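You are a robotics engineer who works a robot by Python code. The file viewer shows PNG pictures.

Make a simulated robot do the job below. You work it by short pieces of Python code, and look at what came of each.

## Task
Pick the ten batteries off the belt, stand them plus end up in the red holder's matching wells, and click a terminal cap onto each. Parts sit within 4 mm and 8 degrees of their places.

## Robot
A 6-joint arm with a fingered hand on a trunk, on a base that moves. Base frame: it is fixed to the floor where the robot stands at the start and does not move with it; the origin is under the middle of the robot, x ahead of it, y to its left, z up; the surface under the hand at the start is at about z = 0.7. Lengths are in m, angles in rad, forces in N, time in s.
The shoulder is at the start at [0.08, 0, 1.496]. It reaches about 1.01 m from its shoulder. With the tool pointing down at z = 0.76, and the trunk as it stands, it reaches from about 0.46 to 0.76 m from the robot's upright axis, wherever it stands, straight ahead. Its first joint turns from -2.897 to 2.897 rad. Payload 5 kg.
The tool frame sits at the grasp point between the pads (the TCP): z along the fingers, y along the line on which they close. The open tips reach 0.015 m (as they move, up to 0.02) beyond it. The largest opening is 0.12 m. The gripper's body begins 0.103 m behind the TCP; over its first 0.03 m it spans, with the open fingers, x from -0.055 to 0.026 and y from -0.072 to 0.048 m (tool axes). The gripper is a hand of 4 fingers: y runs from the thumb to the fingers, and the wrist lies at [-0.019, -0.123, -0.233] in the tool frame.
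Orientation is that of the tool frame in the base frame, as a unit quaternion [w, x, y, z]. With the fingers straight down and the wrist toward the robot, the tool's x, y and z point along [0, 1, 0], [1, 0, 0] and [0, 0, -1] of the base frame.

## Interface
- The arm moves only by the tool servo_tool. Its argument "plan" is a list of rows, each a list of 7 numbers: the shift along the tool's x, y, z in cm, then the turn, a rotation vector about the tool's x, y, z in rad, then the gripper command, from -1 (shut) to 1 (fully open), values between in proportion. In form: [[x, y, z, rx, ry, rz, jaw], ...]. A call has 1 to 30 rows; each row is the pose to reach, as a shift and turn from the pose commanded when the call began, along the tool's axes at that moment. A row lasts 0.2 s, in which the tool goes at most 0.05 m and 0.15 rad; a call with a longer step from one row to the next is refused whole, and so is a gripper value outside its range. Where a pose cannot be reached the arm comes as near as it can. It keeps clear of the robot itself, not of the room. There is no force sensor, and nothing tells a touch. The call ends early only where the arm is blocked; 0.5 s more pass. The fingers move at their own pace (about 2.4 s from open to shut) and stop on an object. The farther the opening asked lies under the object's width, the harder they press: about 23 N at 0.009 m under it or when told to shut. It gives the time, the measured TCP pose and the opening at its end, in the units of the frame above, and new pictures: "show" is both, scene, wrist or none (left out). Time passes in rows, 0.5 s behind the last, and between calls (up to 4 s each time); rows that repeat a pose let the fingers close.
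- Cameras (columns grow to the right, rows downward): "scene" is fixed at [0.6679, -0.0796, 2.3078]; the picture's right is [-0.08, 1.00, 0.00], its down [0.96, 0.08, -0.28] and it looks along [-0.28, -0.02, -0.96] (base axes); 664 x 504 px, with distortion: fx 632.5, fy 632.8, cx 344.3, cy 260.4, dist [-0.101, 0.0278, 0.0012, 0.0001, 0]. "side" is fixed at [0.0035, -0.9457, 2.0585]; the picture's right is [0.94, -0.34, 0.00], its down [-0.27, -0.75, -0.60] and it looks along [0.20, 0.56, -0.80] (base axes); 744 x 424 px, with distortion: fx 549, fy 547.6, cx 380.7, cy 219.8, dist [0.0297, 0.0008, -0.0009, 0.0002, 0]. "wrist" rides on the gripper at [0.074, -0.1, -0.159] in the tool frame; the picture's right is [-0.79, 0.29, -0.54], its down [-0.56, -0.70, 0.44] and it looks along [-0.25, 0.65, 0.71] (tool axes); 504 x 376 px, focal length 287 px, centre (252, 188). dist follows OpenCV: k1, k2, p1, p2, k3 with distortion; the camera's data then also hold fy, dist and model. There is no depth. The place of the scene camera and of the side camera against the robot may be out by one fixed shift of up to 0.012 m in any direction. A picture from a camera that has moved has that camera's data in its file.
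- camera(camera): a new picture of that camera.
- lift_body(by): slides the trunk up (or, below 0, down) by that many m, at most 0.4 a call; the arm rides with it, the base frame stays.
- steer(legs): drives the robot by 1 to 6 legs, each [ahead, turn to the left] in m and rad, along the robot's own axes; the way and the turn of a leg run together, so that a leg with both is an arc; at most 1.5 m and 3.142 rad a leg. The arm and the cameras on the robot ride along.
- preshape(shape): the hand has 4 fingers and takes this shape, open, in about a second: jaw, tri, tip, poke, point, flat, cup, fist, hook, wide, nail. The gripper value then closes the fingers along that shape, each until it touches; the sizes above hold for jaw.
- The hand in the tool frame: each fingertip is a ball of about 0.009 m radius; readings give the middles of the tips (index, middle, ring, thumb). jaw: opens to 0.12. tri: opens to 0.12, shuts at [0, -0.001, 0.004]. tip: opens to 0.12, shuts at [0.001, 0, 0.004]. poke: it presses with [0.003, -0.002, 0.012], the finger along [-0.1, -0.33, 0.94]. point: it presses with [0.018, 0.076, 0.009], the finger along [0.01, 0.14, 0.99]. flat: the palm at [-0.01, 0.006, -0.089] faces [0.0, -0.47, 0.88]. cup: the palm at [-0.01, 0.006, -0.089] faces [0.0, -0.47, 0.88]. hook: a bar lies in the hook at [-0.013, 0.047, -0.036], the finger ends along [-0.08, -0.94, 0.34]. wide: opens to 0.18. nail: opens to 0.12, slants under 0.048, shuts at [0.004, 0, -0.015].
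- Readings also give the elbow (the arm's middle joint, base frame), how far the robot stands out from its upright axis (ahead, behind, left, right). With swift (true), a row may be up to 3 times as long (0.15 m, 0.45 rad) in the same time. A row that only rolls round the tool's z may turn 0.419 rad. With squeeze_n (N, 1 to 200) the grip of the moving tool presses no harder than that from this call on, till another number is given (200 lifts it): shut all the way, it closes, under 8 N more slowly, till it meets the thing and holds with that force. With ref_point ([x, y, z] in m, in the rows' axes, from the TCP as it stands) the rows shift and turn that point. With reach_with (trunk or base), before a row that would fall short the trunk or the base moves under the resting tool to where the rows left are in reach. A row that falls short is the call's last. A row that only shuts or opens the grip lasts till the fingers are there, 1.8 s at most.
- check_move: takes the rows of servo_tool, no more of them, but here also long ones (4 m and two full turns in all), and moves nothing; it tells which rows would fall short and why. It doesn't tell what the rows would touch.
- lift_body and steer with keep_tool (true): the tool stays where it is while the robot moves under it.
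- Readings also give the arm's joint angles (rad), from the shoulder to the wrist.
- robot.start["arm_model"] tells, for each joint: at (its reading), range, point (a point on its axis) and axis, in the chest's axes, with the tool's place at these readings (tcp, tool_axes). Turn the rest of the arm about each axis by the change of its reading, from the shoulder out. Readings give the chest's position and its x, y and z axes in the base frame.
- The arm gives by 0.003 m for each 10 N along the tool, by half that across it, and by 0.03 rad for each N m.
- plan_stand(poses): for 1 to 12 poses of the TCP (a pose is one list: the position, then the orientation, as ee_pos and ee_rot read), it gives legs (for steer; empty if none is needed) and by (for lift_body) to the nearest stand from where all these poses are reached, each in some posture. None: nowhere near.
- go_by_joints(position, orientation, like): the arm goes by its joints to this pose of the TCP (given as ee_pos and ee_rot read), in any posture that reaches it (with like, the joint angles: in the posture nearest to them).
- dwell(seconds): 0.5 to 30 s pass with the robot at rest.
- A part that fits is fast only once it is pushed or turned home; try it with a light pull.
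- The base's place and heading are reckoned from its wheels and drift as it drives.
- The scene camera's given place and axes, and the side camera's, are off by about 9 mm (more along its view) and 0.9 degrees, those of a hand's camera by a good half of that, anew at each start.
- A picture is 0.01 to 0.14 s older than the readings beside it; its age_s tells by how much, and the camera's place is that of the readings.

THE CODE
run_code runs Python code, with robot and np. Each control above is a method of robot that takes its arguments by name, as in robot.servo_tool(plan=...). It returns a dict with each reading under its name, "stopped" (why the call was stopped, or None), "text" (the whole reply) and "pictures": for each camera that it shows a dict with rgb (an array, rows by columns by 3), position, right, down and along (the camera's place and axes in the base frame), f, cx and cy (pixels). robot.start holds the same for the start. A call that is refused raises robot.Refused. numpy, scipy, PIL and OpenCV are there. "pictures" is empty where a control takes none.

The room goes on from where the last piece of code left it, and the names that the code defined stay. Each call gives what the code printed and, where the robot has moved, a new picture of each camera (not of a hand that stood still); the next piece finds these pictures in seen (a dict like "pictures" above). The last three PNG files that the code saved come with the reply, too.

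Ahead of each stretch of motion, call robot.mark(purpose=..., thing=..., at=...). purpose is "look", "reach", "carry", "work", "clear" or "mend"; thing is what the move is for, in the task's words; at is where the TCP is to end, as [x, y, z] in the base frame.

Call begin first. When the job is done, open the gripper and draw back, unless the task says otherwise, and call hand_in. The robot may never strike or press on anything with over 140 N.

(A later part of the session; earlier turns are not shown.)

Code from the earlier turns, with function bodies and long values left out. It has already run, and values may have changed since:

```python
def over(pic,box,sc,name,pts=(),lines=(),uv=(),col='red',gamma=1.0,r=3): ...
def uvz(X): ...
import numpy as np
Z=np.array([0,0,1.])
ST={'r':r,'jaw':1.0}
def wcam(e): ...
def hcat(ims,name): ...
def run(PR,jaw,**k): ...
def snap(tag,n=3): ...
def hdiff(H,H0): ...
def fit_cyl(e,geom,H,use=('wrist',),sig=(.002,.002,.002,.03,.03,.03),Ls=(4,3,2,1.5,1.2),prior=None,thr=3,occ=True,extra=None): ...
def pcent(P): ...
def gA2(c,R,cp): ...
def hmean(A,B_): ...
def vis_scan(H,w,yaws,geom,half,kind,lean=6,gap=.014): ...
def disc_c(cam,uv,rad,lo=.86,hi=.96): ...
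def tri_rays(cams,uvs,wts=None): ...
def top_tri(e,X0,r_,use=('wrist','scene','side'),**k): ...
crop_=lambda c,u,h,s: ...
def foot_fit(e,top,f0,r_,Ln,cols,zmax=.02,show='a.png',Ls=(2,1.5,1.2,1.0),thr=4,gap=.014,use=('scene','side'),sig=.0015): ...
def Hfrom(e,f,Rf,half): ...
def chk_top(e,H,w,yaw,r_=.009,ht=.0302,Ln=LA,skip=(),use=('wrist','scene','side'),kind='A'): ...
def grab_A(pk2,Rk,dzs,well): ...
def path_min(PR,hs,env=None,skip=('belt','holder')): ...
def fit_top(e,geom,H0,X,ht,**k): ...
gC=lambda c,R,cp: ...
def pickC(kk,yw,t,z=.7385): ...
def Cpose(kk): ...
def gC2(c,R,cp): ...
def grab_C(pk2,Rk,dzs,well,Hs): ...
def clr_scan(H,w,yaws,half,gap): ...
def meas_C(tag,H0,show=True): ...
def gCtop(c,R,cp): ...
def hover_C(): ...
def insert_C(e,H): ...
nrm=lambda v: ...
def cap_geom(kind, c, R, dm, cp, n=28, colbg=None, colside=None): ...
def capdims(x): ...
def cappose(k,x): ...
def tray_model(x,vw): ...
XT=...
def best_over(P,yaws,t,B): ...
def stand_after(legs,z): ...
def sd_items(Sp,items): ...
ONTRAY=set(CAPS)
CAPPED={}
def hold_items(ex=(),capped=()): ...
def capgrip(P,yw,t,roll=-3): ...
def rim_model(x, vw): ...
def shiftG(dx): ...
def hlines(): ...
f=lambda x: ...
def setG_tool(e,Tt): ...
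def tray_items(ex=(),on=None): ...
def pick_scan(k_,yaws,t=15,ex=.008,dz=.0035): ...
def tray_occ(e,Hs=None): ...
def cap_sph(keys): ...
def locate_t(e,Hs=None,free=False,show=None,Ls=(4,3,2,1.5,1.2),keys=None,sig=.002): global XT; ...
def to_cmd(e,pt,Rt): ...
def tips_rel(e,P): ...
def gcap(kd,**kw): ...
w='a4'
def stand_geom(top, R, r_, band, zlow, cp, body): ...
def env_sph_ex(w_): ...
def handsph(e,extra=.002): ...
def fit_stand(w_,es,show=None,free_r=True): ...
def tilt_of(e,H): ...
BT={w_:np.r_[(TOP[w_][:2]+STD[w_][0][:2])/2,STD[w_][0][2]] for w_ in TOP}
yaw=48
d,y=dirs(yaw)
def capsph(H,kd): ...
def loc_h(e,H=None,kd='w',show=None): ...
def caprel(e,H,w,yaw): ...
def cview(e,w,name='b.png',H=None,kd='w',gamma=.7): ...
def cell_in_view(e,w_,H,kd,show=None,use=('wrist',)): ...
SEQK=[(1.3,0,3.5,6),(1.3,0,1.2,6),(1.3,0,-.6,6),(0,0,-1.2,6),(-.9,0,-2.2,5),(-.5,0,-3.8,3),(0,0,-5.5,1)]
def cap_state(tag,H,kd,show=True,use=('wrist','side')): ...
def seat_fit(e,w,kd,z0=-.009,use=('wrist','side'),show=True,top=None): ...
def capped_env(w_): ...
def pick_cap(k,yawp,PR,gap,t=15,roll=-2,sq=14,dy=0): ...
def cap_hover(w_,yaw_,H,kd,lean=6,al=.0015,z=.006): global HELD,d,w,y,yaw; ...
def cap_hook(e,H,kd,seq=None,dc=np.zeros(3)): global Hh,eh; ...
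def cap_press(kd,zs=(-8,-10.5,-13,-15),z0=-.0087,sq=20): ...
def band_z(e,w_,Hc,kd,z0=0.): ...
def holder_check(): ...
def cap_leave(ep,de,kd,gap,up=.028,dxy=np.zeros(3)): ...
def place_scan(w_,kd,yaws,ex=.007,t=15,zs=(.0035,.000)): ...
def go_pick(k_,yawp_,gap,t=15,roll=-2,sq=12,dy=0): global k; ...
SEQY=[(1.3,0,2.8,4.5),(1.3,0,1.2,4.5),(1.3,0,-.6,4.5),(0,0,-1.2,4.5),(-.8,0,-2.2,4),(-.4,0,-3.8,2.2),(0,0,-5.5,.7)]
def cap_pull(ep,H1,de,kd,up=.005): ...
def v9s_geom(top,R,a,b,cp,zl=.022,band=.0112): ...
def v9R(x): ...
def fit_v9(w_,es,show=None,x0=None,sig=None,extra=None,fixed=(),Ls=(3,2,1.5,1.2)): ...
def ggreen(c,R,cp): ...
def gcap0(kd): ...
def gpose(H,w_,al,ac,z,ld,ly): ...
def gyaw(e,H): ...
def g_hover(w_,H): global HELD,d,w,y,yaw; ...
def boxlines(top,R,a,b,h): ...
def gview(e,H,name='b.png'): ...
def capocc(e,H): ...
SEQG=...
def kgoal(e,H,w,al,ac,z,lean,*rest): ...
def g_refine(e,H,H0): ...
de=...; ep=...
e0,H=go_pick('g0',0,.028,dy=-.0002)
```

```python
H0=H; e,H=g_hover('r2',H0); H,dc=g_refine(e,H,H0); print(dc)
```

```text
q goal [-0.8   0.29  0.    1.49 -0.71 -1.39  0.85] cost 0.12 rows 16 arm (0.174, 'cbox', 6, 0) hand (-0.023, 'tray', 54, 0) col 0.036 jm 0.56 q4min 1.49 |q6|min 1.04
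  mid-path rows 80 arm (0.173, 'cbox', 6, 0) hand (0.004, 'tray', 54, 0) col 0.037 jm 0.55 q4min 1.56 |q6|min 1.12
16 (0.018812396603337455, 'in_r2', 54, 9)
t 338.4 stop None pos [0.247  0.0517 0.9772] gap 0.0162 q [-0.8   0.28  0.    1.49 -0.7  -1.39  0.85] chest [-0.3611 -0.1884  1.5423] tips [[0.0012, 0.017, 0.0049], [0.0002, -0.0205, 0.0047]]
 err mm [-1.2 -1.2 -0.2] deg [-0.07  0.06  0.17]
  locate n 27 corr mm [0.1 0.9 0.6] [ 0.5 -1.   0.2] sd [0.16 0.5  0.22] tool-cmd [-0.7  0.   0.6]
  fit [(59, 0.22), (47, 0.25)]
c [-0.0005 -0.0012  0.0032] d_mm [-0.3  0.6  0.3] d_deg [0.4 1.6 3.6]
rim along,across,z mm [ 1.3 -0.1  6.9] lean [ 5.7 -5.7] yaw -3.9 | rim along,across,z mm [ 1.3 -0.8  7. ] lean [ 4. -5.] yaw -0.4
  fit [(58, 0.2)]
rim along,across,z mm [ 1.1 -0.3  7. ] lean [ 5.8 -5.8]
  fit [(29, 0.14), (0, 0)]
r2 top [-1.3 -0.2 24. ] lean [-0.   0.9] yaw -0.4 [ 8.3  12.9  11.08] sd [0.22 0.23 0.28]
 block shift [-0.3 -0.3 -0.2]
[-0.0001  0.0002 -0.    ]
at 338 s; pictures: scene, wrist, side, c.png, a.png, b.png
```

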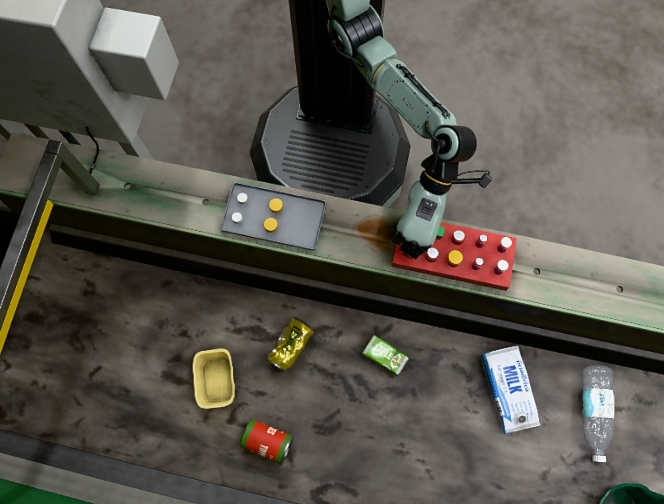

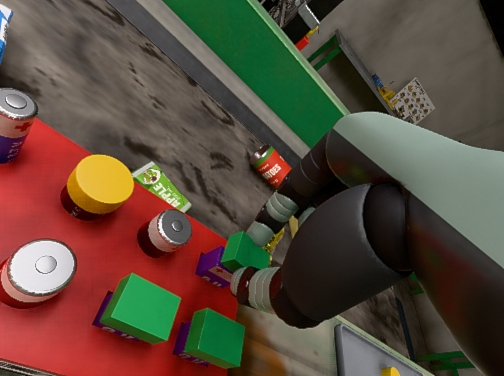

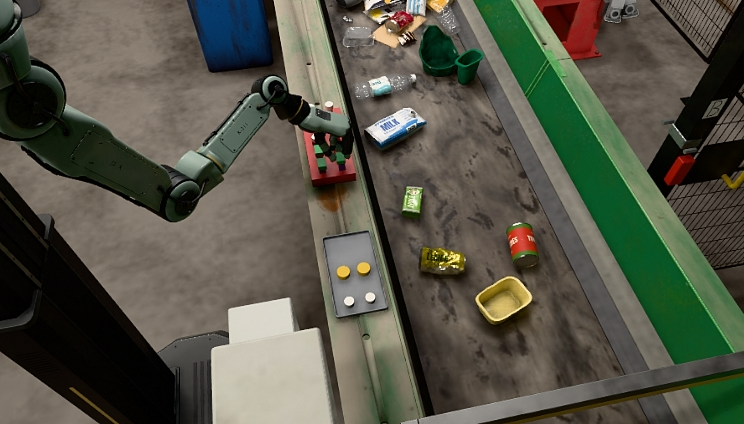

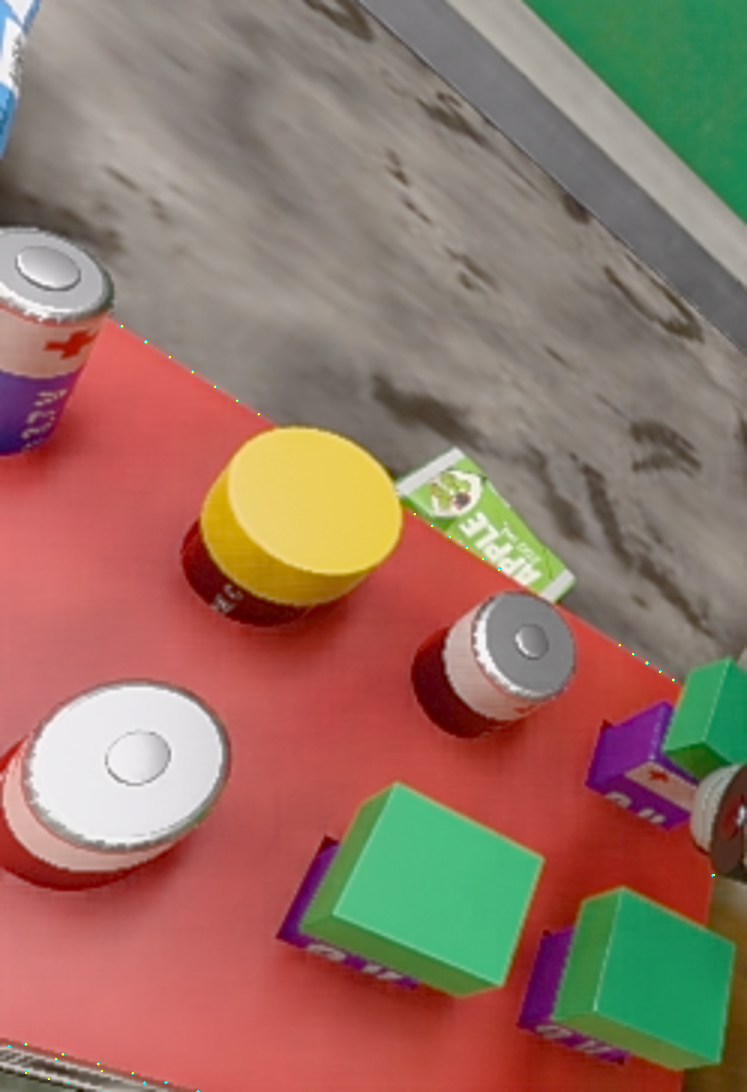

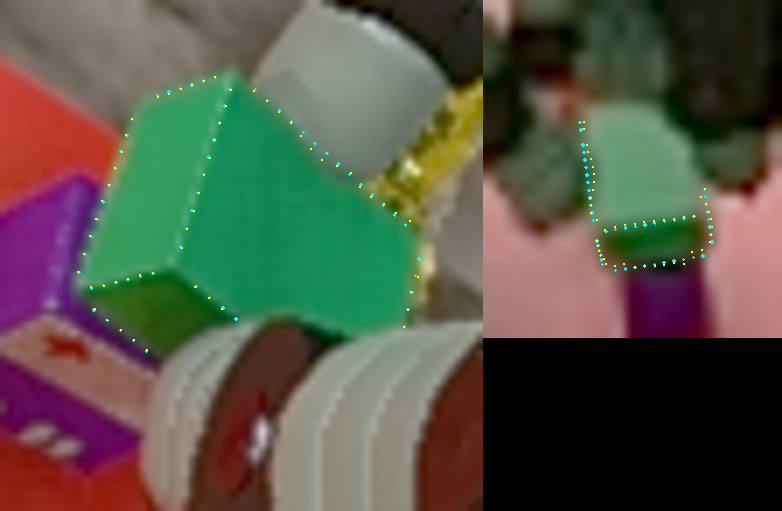

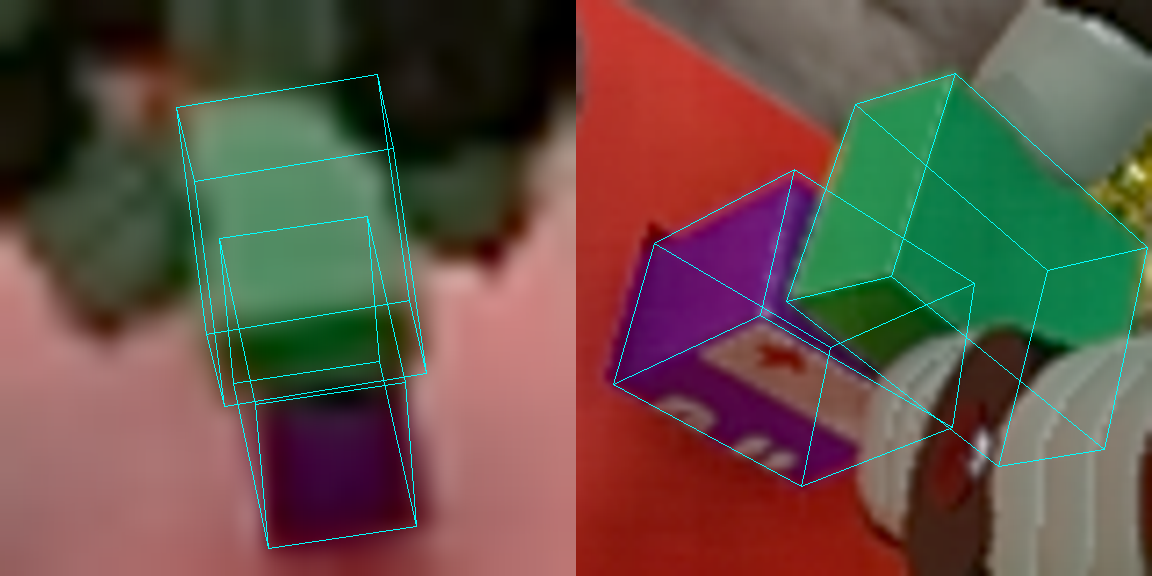

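```python
e,H1,z=cap_hook(e,H,'g',seq=SEQG,dc=dc); print(z)
if z<-.004:
    ep,H1,de=cap_press('g',zs=(-8,-10.2,-12,-13.3),sq=14,z0=-.0083); e,H2=cap_pull(ep,H1,de,'g',up=.006)
```

```text
t 340.1 stop None pos [0.2481 0.0558 0.9656] gap 0.0162 q [-0.8   0.34  0.    1.39 -0.69 -1.42  0.75] chest [-0.3607 -0.1881  1.5423] tips [[0.0012, 0.017, 0.0049], [-0.0001, -0.0202, 0.0045]]
 err mm [-1.9  0.1  0.7] deg [-0.12 -0.19 -0.38]
  locate n 26 corr mm [ 0.4 -0.   0.7] [ 0.2 -0.3  0. ] sd [0.16 0.79 0.23] tool-cmd [-0.6 -0.6  1.2]
  fit [(59, 0.22), (49, 0.19)]
c [-0.0002 -0.0013  0.0029] d_mm [ 0.3 -0.  -0.1] d_deg [ 0.8 -3.1  0.4]
rim along,across,z mm [ 1.1 -0.1 -4.8] lean [-2.5 -0.1] | rim along,across,z mm [ 0.7  0.1 -4.9] lean [ 0.5 -0.9]
-0.004820709189654826
t 341.3 stop None pos [0.2492 0.0548 0.9602] gap 0.0162 q [-0.8   0.35  0.    1.36 -0.69 -1.41  0.76] chest [-0.3633 -0.1888  1.5418] tips [[0.0018, 0.0159, 0.0049], [-0.0002, -0.0196, 0.0038]]
 err mm [-1.1 -1.   3.1] deg [-0.15 -0.26 -0.26]
  locate n 27 corr mm [ 1.3 -0.   1.2] [ 0.  -0.4 -0.1] sd [0.15 0.79 0.22] tool-cmd [-0.4 -1.6  4.4]
  fit [(51, 0.21), (44, 0.24)]
  seat: rim along,across,z mm [ 1.5 -0.  -7.3] lean [-1.5 -0. ] in hand [-0.0006 -0.0016  0.0008]
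  deflection mm 3.8
t 342.4 stop None pos [0.2488 0.0562 0.9683] gap 0.0141 q [-0.8   0.35  0.    1.38 -0.68 -1.43  0.74] chest [-0.3619 -0.1867  1.5425] tips [[0.0021, 0.0177, 0.0054], [0.0002, -0.0207, 0.0044]]
 err mm [-1.5  0.4  1.4] deg [-0.14 -0.1  -0.28]
  locate n 27 corr mm [ 0.3 -0.   0.5] [-0.2 -0.1  0.2] sd [0.16 0.79 0.23] tool-cmd [-0.4 -0.2  1. ]
  fit [(58, 0.22), (50, 0.15)]
  pull c [-0.0005 -0.0015  0.0031] d_mm [0.1 0.  2.3] d_deg [0.4 1.8 2.2] rim along,across,z mm [ 0.2  0.1 -3.1] lean [ 0.4 -0.2]
at 342 s; pictures: scene, wrist, side, a.png, b.png
```

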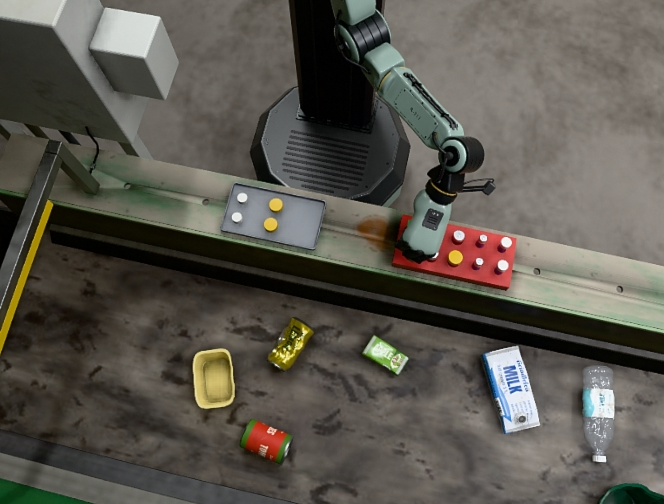

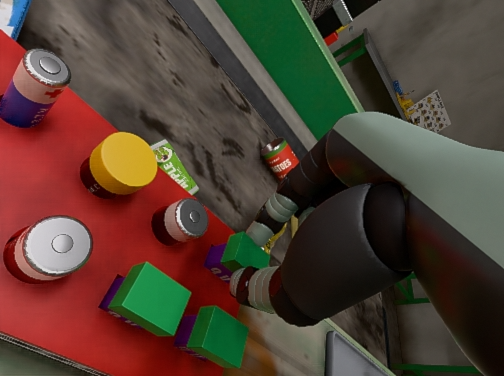

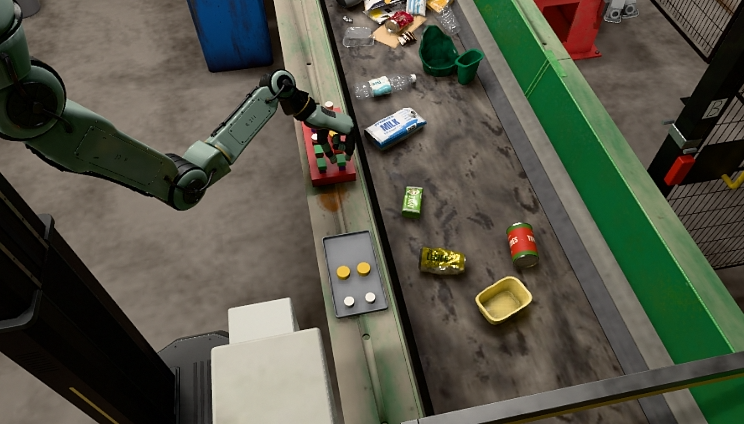

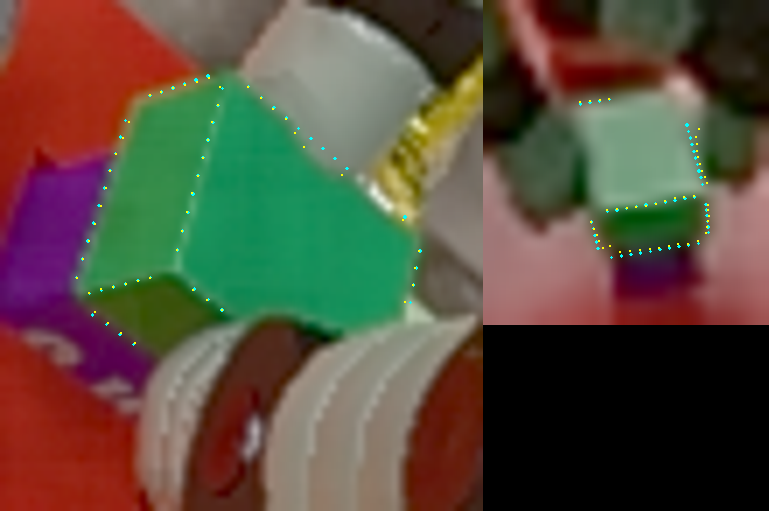

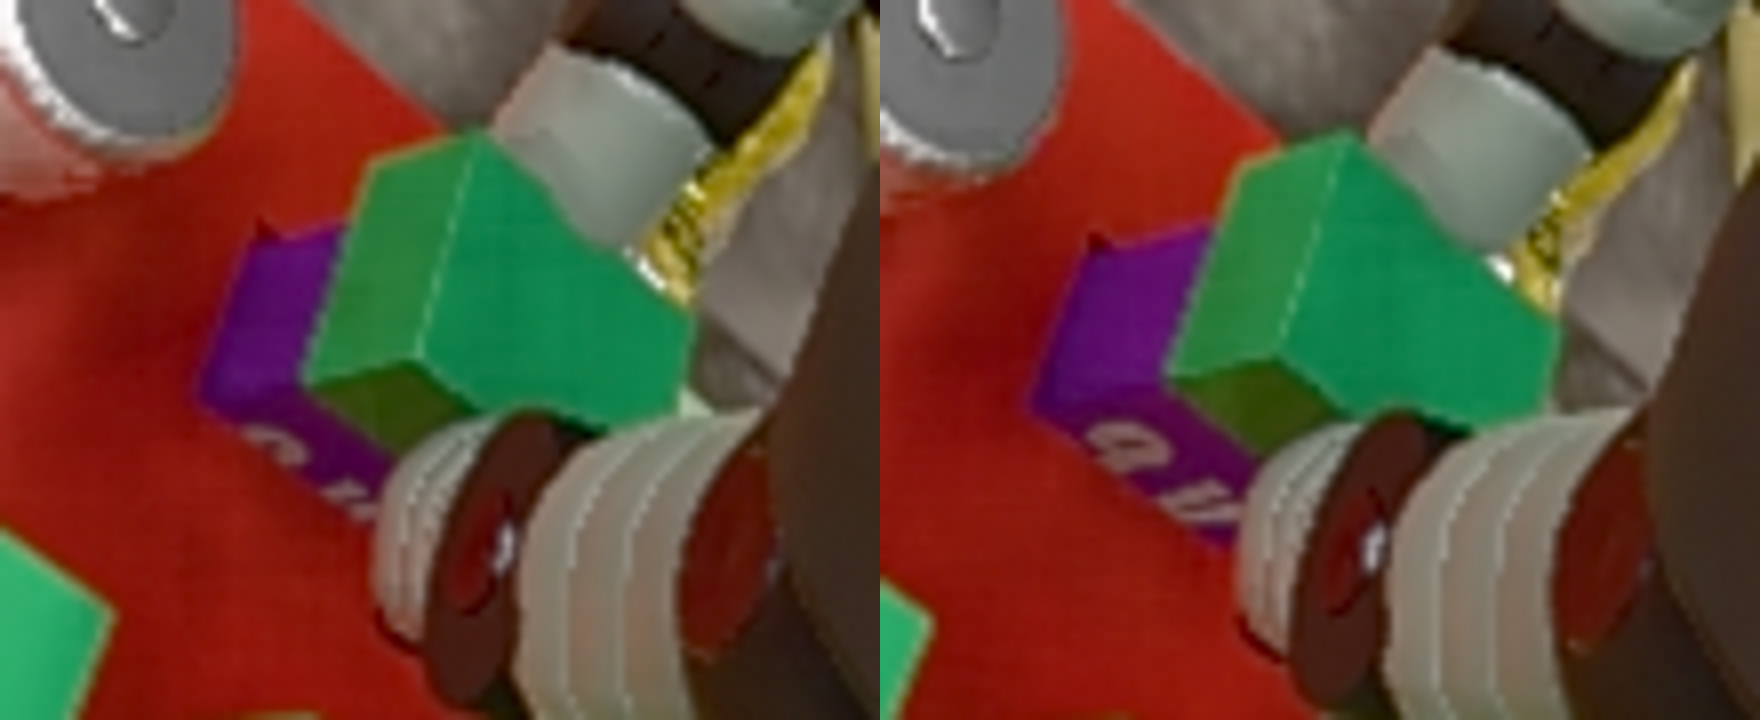

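```python
eK=cap_leave(ep,de+.001,'g',.028,up=.033)
for k_ in ('y0','y2'): pick_scan(k_,range(-30,61,10),dz=.0017,ex=.007)
for w_ in ('c2','c1'): place_scan(w_,'y',range(-45,71,5))
print({w_:np.round(uvz(BT[w_]),4) for w_ in BT})
```

```text
t 344.9 stop None pos [0.2478 0.0553 0.9945] gap 0.0287 q [-0.8   0.36  0.    1.45 -0.68 -1.49  0.69] chest [-0.3622 -0.1869  1.5425] tips [[0.0011, 0.0227, 0.0047], [0.0005, -0.0237, 0.0042]]
 err mm [-2.5 -0.5 -0.4] deg [-0.14 -0.1  -0.28]
y0 -30:1.8/0.8rimu -20:1.6/-2.3y2 -10:1.3/-3.4y2 0:1.1/-4.1y2 10:0.9/-2.8y2 20:0.9/-0.4rimu 30:1.0/1.7rimu 40:1.2/4.4rimu 50:1.5/7.4rimu 60:1.7/10.8rimu
y2 -30:2.1/0.4rimu -20:2.0/-1.2rimu -10:1.9/-2.1rimu 0:1.8/-2.7y0 10:1.7/-2.6y0 20:1.7/-1.1y0 30:1.8/1.0rimu 40:1.8/3.7rimu 50:1.9/7.1rimu 60:2.1/11.2rimu
c2 -45:-0.1/10.0c3/8.2r3 -40:0.9/7.4c3/7.4c3 -35:1.4/5.1c3/4.8c3 -30:1.7/3.1c3/2.5c3 -25:1.8/1.5c3/0.9c3 -20:2.0/0.3c3/-1.1c3 -15:2.1/-0.4c3/-2.6c3 -10:2.3/-0.6c3/-3.6c3 -5:2.5/-0.6c3/-4.0c3 0:2.6/-0.3c3/-3.8c3 5:2.6/0.5c3/-3.0c3 10:2.5/1.7c3/-1.7c3 15:2.5/3.4c3/0.2c3 20:2.5/5.5c3/2.4c3 25:2.4/7.5c3/4.9c3 30:2.4/9.8c3/7.6c3 35:2.4/12.1c3/10.0c3 40:2.4/11.6r3/10.0r3 45:2.4/9.6a1/7.8r3 50:2.4/6.5a1/5.6r3 55:2.4/3.8a1/3.7r3 60:2.4/1.5a1/1.7a1 65:2.4/-0.1a1/-1.0a1 70:2.4/-1.0a1/-3.7a1
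c1 -45:0.7/10.5c3/9.2r2 -40:1.3/12.8c3/10.6r3 -35:1.6/11.3r3/8.3r3 -30:2.0/9.8r3/6.3r3 -25:2.1/8.6r3/4.8r3 -20:2.3/7.6r3/3.7r3 -15:2.5/6.7r3/2.8r3 -10:2.7/6.1r3/2.2r3 -5:2.8/5.7r3/1.7r3 0:2.7/5.4r3/1.5r3 5:2.7/5.4r3/1.5r3 10:2.6/5.5r3/1.7r3 15:2.6/5.8r3/2.0r3 20:2.6/6.4r3/2.6r3 25:2.5/7.1r3/3.4r3 30:2.5/7.6r3/4.4r3 35:2.5/8.3r3/5.7r3 40:2.5/9.3r3/7.5r3 45:2.5/7.2c3/7.8c3 50:2.5/4.7c3/5.0c3 55:2.5/2.6c3/2.6c3 60:2.5/0.8c3/0.1c3 65:2.5/-0.4c3/-2.1c3 70:2.6/-1.1c3/-4.0c3
{'a1': array([0.1786, 0.2375, 0.9714]), 'a2': array([0.2341, 0.2371, 0.9714]), 'a3': array([0.1785, 0.2888, 0.9714]), 'a4': array([0.2324, 0.2895, 0.9714]), 'c1': array([0.2322, 0.1336, 0.9564]), 'c2': array([0.1784, 0.1844, 0.9564]), 'c3': array([0.232 , 0.1849, 0.9564]), 'r1': array([0.1784, 0.0821, 0.9543]), 'r2': array([0.2322, 0.0814, 0.9543]), 'r3': array([0.1783, 0.1339, 0.9543])}
at 345 s; pictures: scene, wrist, side, b.png
```

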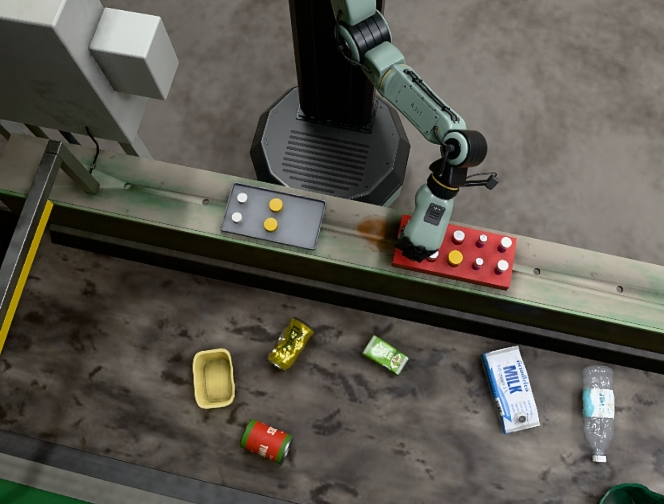

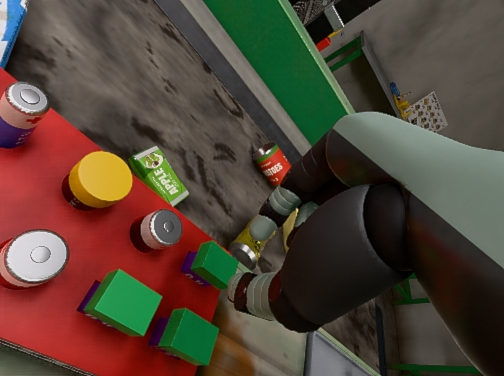

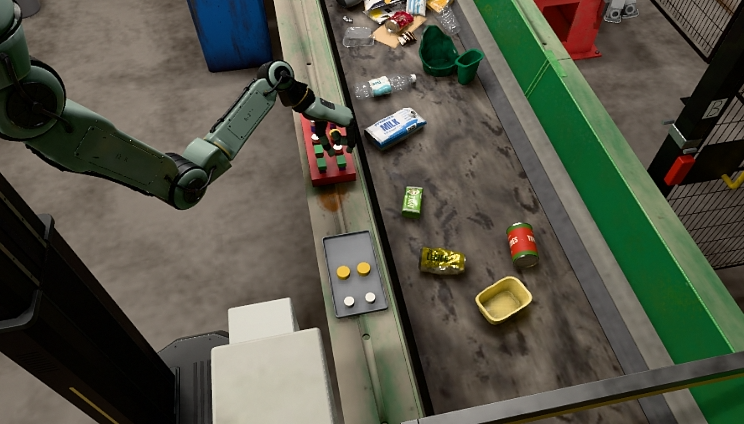

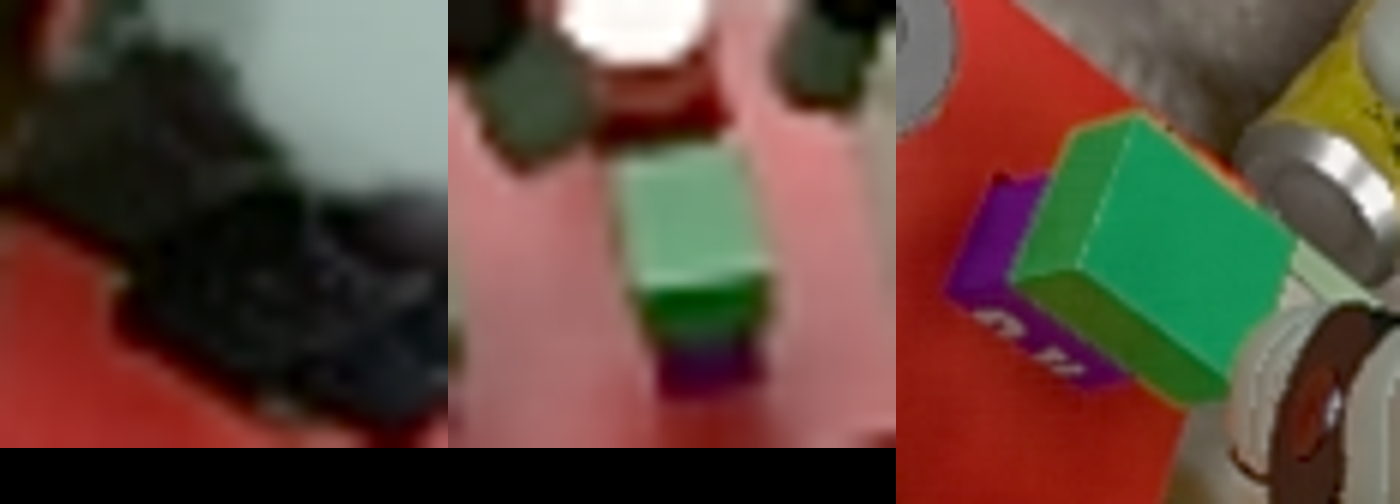

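```python
e0,H=go_pick('y2',45,.037)
```

```text
q goal [ 0.18  0.    0.    1.78  0.45 -1.21 -1.09] cost 0.14 rows 14 arm (0.116, 'cbox', 6, 13) hand (0.008, 'tray', 0, 13) col 0.067 jm 0.50 q4min 1.48 |q6|min 1.21
  mid-path rows 80 arm (0.116, 'cbox', 6, 79) hand (0.028, 'in_r2', 0, 0) col 0.068 jm 0.49 q4min 1.46 |q6|min 1.29
14 (0.025550553087338477, 'in_r2', 0, 0)
t 347.9 stop None pos [ 0.2031 -0.2679  0.9403] gap 0.0351 q [ 0.18 -0.01  0.    1.79  0.44 -1.2  -1.1 ] chest [-0.3623 -0.187   1.5425] tips [[0.0, 0.0267, 0.0053], [0.0006, -0.0289, 0.0038]]
 err mm [-3.  -0.7  0.1] deg [-0.13 -0.12 -0.04]
  fit [(95, 0.22)]
  locate_t corr mm [ 0.1  2.6 -0.3] [ 0.9 -1.7 -1.1] sd [0.15 0.08 0.2 ] tool-cmd [-3.   1.7 -0.2]
  fit [(44, 0.21)]
  own cap offset [-0.   0.1 -0. ]
t 350.3 stop None pos [ 0.2052 -0.2695  0.9206] gap 0.0283 q [ 0.18 -0.01  0.    1.73  0.46 -1.15 -1.13] chest [-0.3623 -0.187   1.5425] tips [[0.0009, 0.0232, 0.0045], [0.0, -0.0221, 0.0038]]
 err mm [-1.8 -1.5  0.6] deg [-0.3  -0.22 -0.16]
  fit [(58, 0.19)]
  locate_t corr mm [-0.4  2.6 -0.8] [ 0.2 -0.1 -2.4] sd [0.18 0.09 0.23] tool-cmd [-2.2  0.3 -0.1]
  fit [(42, 0.23), (32, 0.39)]
c [0.0026 0.0005 0.002 ] d_mm [0.9 1.1 0. ] d_deg [ 0.  -1.3 -0.6]
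[[  2.1  22.7  -1.2]
 [  3.1 -22.6  -1.8]]
at 350 s; pictures: scene, wrist, side, c.png, a.png
```

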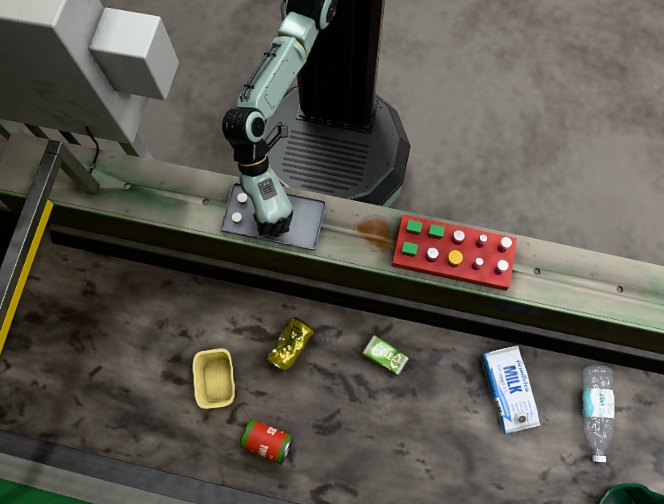

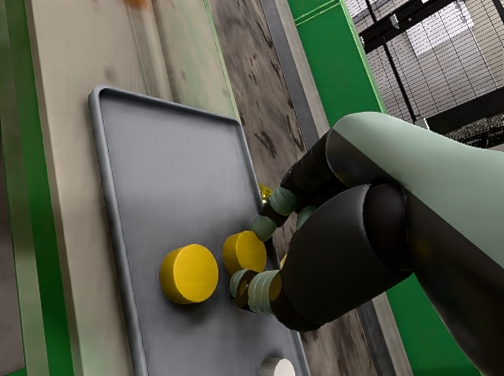

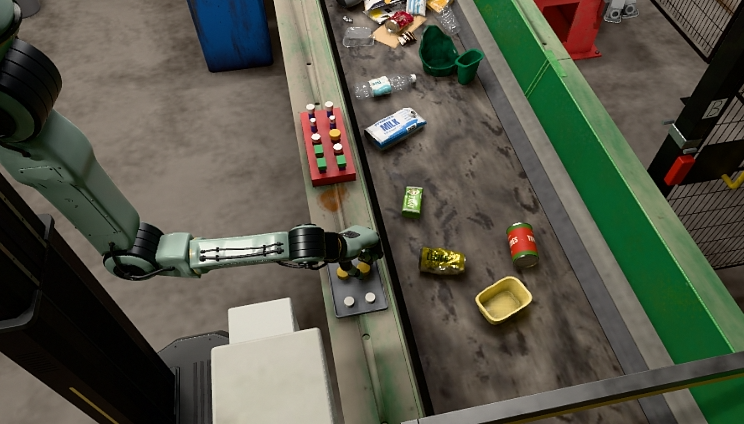

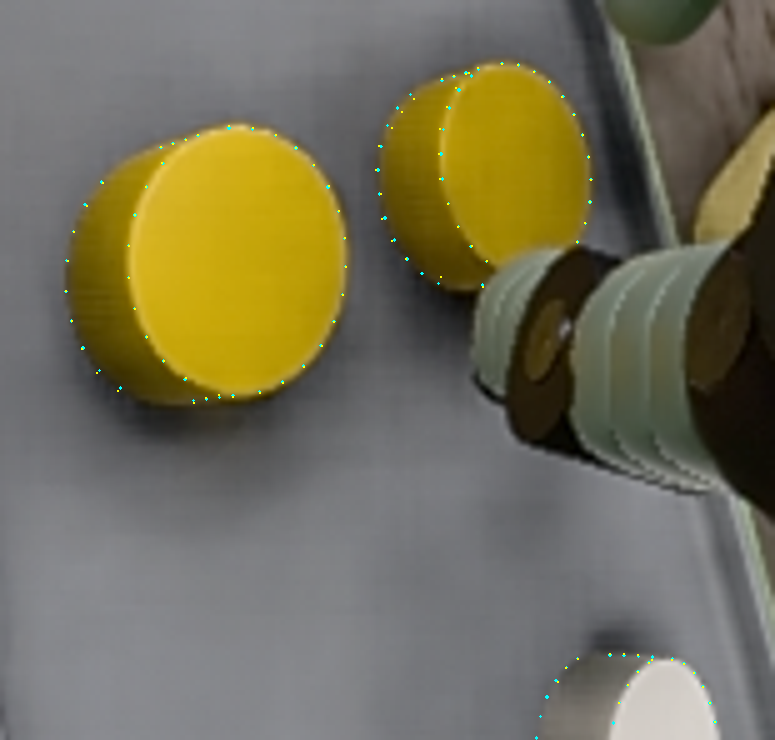

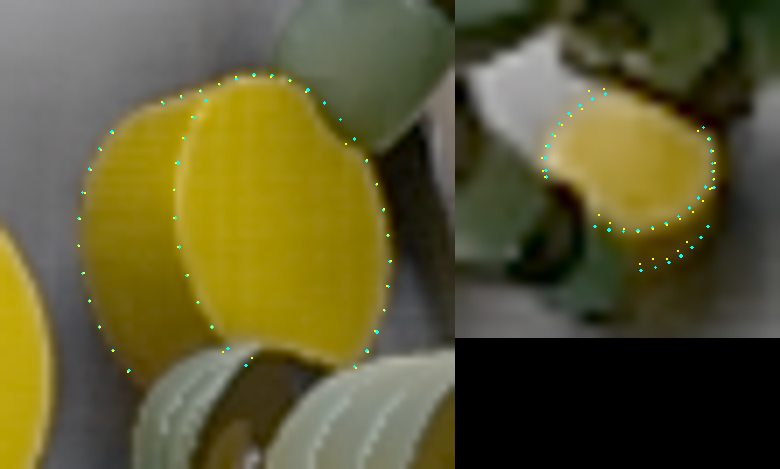

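```python
H0=H; e,H=cap_hover('c2',38,H0,'y',lean=4.5)
```

```text
q goal [-0.82  0.27  0.    1.56 -0.25 -1.17  0.13] cost 0.16 rows 17 arm (0.116, 'cbox', 6, 0) hand (-0.021, 'tray', 54, 0) col 0.067 jm 0.67 q4min 1.56 |q6|min 1.17
  mid-path rows 80 arm (0.116, 'cbox', 6, 0) hand (0.004, 'tray', 54, 0) col 0.068 jm 0.67 q4min 1.62 |q6|min 1.23
17 (0.01951469069031875, 'in_c2', 54, 10)
t 354.0 stop None pos [0.2112 0.158  0.9796] gap 0.0283 q [-0.83  0.26  0.    1.57 -0.26 -1.18  0.14] chest [-0.3621 -0.1867  1.5425] tips [[0.0009, 0.0232, 0.0045], [0.0, -0.0221, 0.0038]]
 err mm [-1.1 -1.5  2.2] deg [-0.13 -0.14 -0.21]
  locate n 141 corr mm [0.2 1.3 2.1] [ 0.5 -0.   1.3] sd [0.23 0.28 0.38] tool-cmd [-0.9 -0.8  3.2]
  fit [(43, 0.28), (37, 0.34)]
c [0.0024 0.001  0.0029] d_mm [-0.2  0.4  0.9] d_deg [ 0.8 -0.3 -0.4]
rim along,across,z mm [3.1 0.5 7.2] lean [4.  0.8] | rim along,across,z mm [2.7 0.2 8. ] lean [ 4.3 -0. ]
  fit [(29, 0.22), (21, 0.13)]
  cell top shift (along,across,z) [-0.  -0.4 -0.1] lean [-0.1 -1. ] sd [0.19 0.11 0.22]
at 354 s; pictures: scene, wrist, side, a.png, b.png
```

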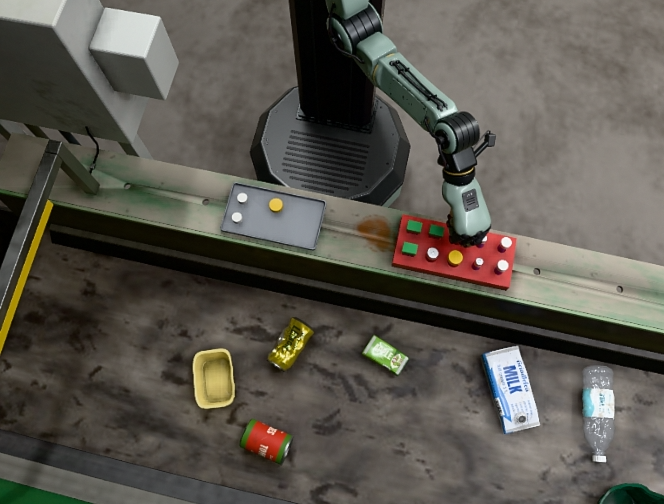

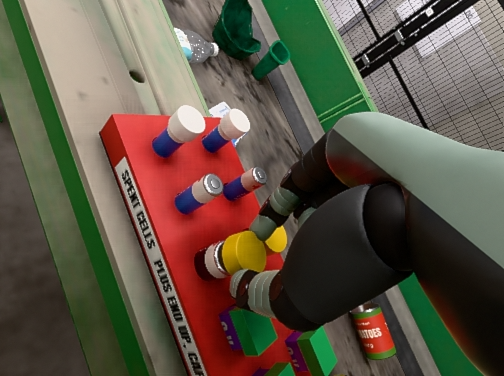

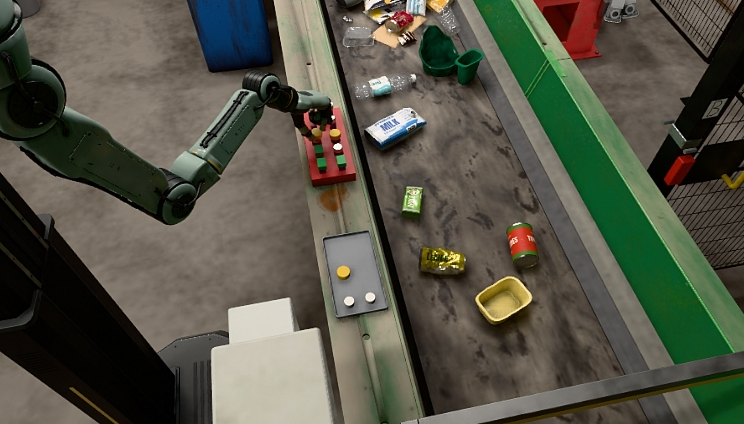

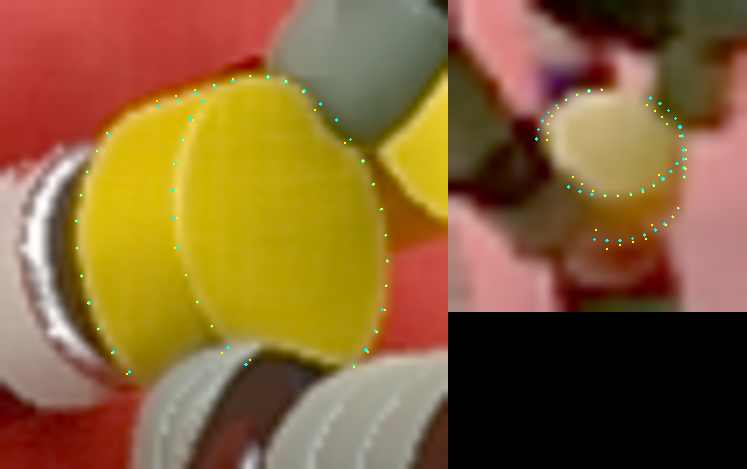

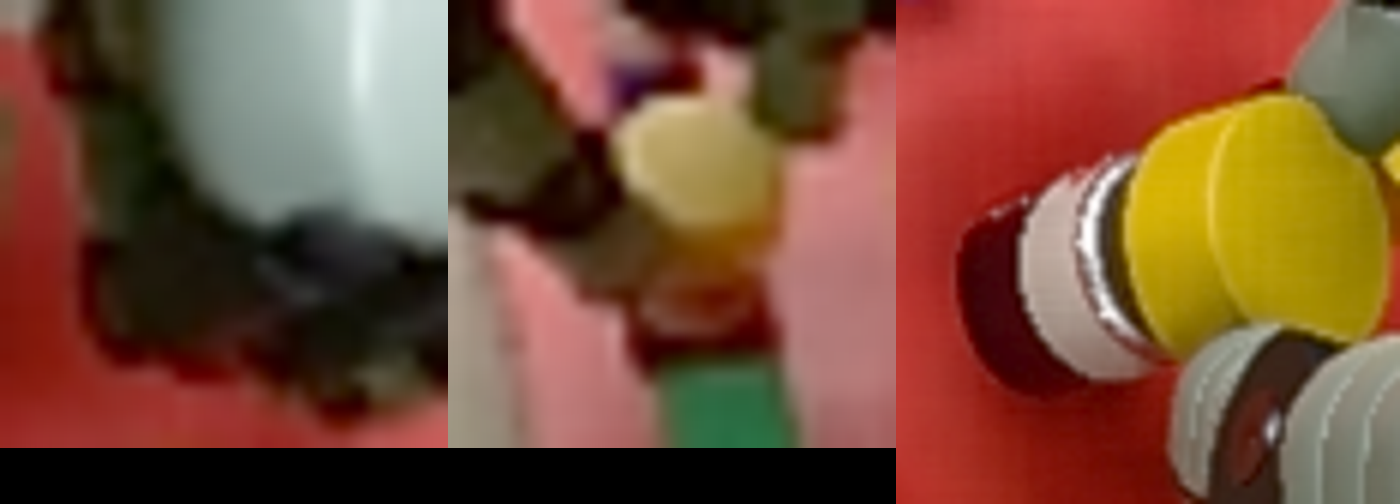

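```python
H=hmean(H,H0)
e,H1,z=cap_hook(e,H,'y',seq=SEQY,dc=-y*.0002); print(z)
if z<-.0038:
    ep,H1,de=cap_press('y',zs=(-8,-10.3,-12.3,-13.8),sq=14); band_z(ep,w,H1,'y'); e,H2=cap_pull(ep,H1,de,'y'); band_z(e,w,H2,'y')
```

```text
t 355.7 stop None pos [0.2087 0.1633 0.9658] gap 0.0283 q [-0.86  0.26  0.    1.52 -0.34 -1.14  0.17] chest [-0.3622 -0.1866  1.5425] tips [[0.0009, 0.0232, 0.0045], [0.0, -0.0221, 0.0038]]
 err mm [-1.1  0.8  1.4] deg [-0.02 -0.1   0.07]
  locate n 139 corr mm [-0.6  1.4  0.8] [ 1.  -0.3  0. ] sd [0.26 0.25 0.36] tool-cmd [-1.3  1.4  1.7]
  fit [(32, 0.32), (28, 0.37)]
c [0.0024 0.0014 0.0038] d_mm [-0.1  0.6  1.3] d_deg [ 0.7 -1.9 -0.3]
rim along,across,z mm [-1.2  1.5 -8.2] lean [-1.   0.8] | rim along,across,z mm [-2.  1. -7.] lean [0.9 0. ]
-0.008240266191631429
t 357.0 stop None pos [0.2093 0.1613 0.9607] gap 0.0277 q [-0.87  0.26  0.    1.5  -0.36 -1.12  0.18] chest [-0.3627 -0.188   1.5427] tips [[0.0012, 0.0223, 0.0053], [0.0002, -0.0207, 0.0039]]
 err mm [-0.4 -1.4  4.5] deg [ 0.25 -0.36 -0.05]
  locate n 139 corr mm [0.8 1.9 1. ] [ 1.2 -1.7 -0.4] sd [0.26 0.24 0.34] tool-cmd [-0.2  0.1  4.7]
  fit [(32, 0.27), (27, 0.43)]
  seat: rim along,across,z mm [-1.   1.2 -9. ] lean [-0.6  0.9] in hand [ 0.0026  0.0013 -0.0009]
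  deflection mm 1.5
  cell top under cap top 5.1 mm; cell raised -0.3 mm; n 14
t 358.0 stop None pos [0.2078 0.1621 0.963 ] gap 0.0267 q [-0.87  0.26  0.    1.51 -0.35 -1.13  0.18] chest [-0.3604 -0.1875  1.5424] tips [[0.0012, 0.0223, 0.0053], [0.0009, -0.0223, 0.0028]]
 err mm [-1.9 -0.6  0.3] deg [ 0.15 -0.3  -0.07]
  locate n 138 corr mm [0.8 1.1 0.1] [-0.7  0.1  1.3] sd [0.26 0.24 0.34] tool-cmd [-0.2  0.3  0.2]
  fit [(32, 0.26), (28, 0.49)]
  pull c [0.0033 0.0017 0.0006] d_mm [0.8 0.4 1.5] d_deg [-1.7 -1.   0.7] rim along,across,z mm [-1.3  2.2 -8.6] lean [-1.6 -0.6]
  cell top under cap top 5.2 mm; cell raised -0.1 mm; n 16
at 358 s; pictures: scene, wrist, side, a.png, b.png
```

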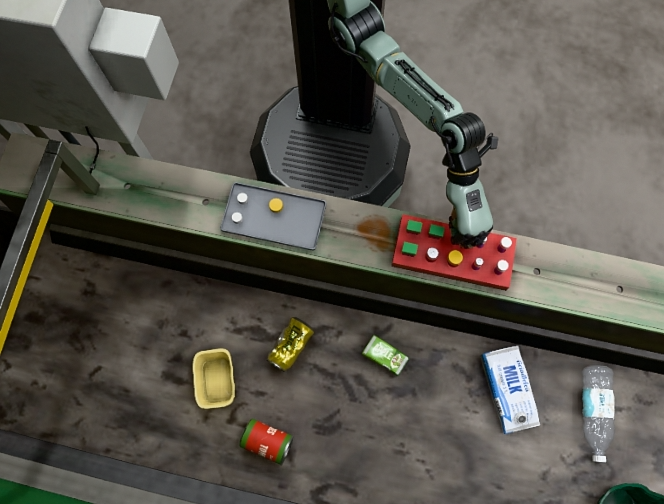

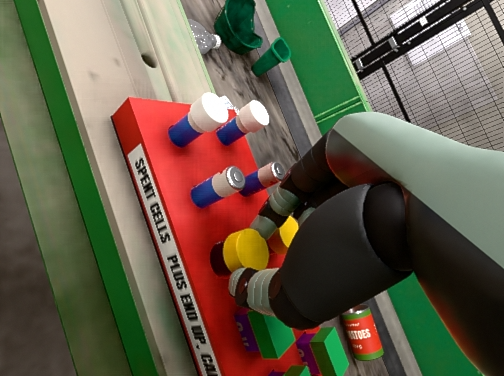

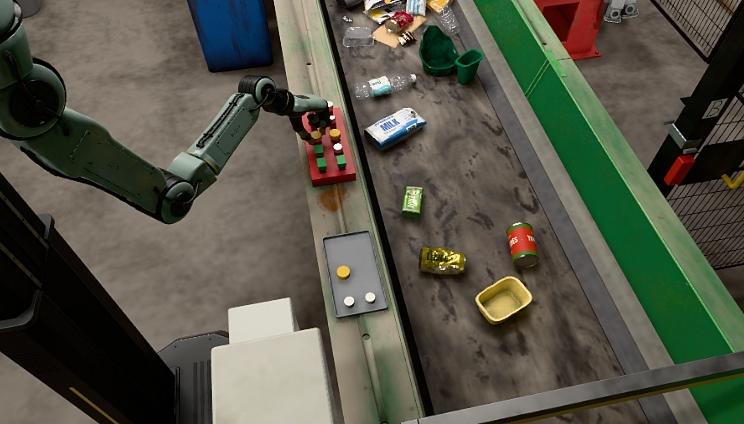

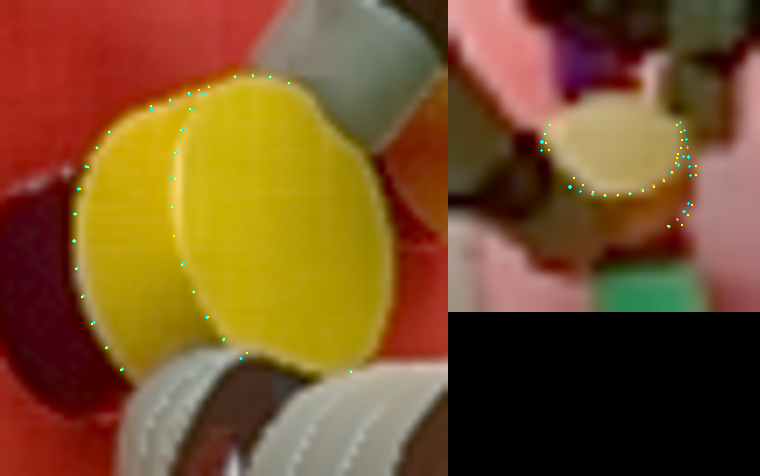

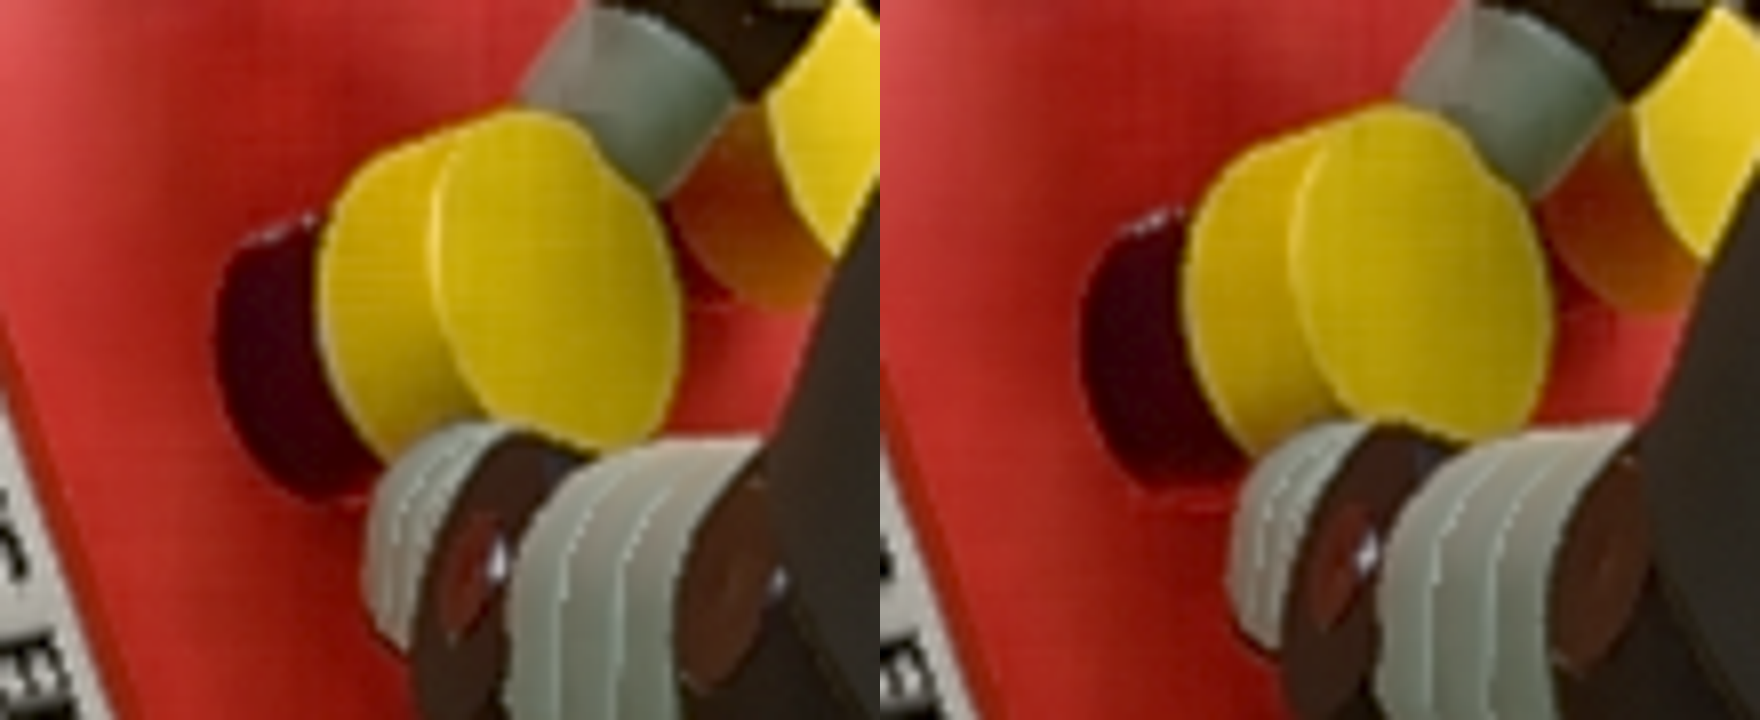

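```python
p,R=ST['cmd']; dxy_=d*.0008-y*.0012
run([(p+(Z*.0045+dxy_)*t,R) for t in (.55,1)],-1)
e=snap('pull2 '+w); loc_h(e,H2,'y'); H3=fit_cyl(e,gcap0('y'),H2,use=('wrist','side'),Ls=(3,2,1.5,1.2),sig=(.001,.001,.001,.02,.02,.03)); print('  pull',hdiff(H3,H2),caprel(e,H3,w,yaw)); band_z(e,w,H3,'y')
hcat([over(wcam(x_),(185,215,295,305),8,None,gamma=.7) for x_ in (ep,e)],'b.png')
```

```text
t 358.8 stop None pos [0.2083 0.1606 0.9673] gap 0.0256 q [-0.87  0.26  0.    1.53 -0.35 -1.14  0.17] chest [-0.3605 -0.1875  1.5424] tips [[0.0012, 0.0223, 0.0053], [0.0012, -0.0206, 0.0034]]
 err mm [-0.7 -0.8  0.1] deg [ 0.15 -0.3  -0.07]
  locate n 141 corr mm [-0.2  1.5  0.7] [ 0.2 -0.8  0.8] sd [0.25 0.24 0.34] tool-cmd [-0.7  0.7  0.5]
  fit [(40, 0.35), (35, 0.25)]
  pull c [0.0036 0.0015 0.0001] d_mm [ 0.2 -0.2 -0.5] d_deg [-0.8 -1.2  0.2] rim along,across,z mm [-1.2  0.8 -3.3] lean [-2.7 -1.5]
  cell top under cap top 5.5 mm; cell raised 4.9 mm; n 17
at 359 s; pictures: scene, wrist, side, b.png
```

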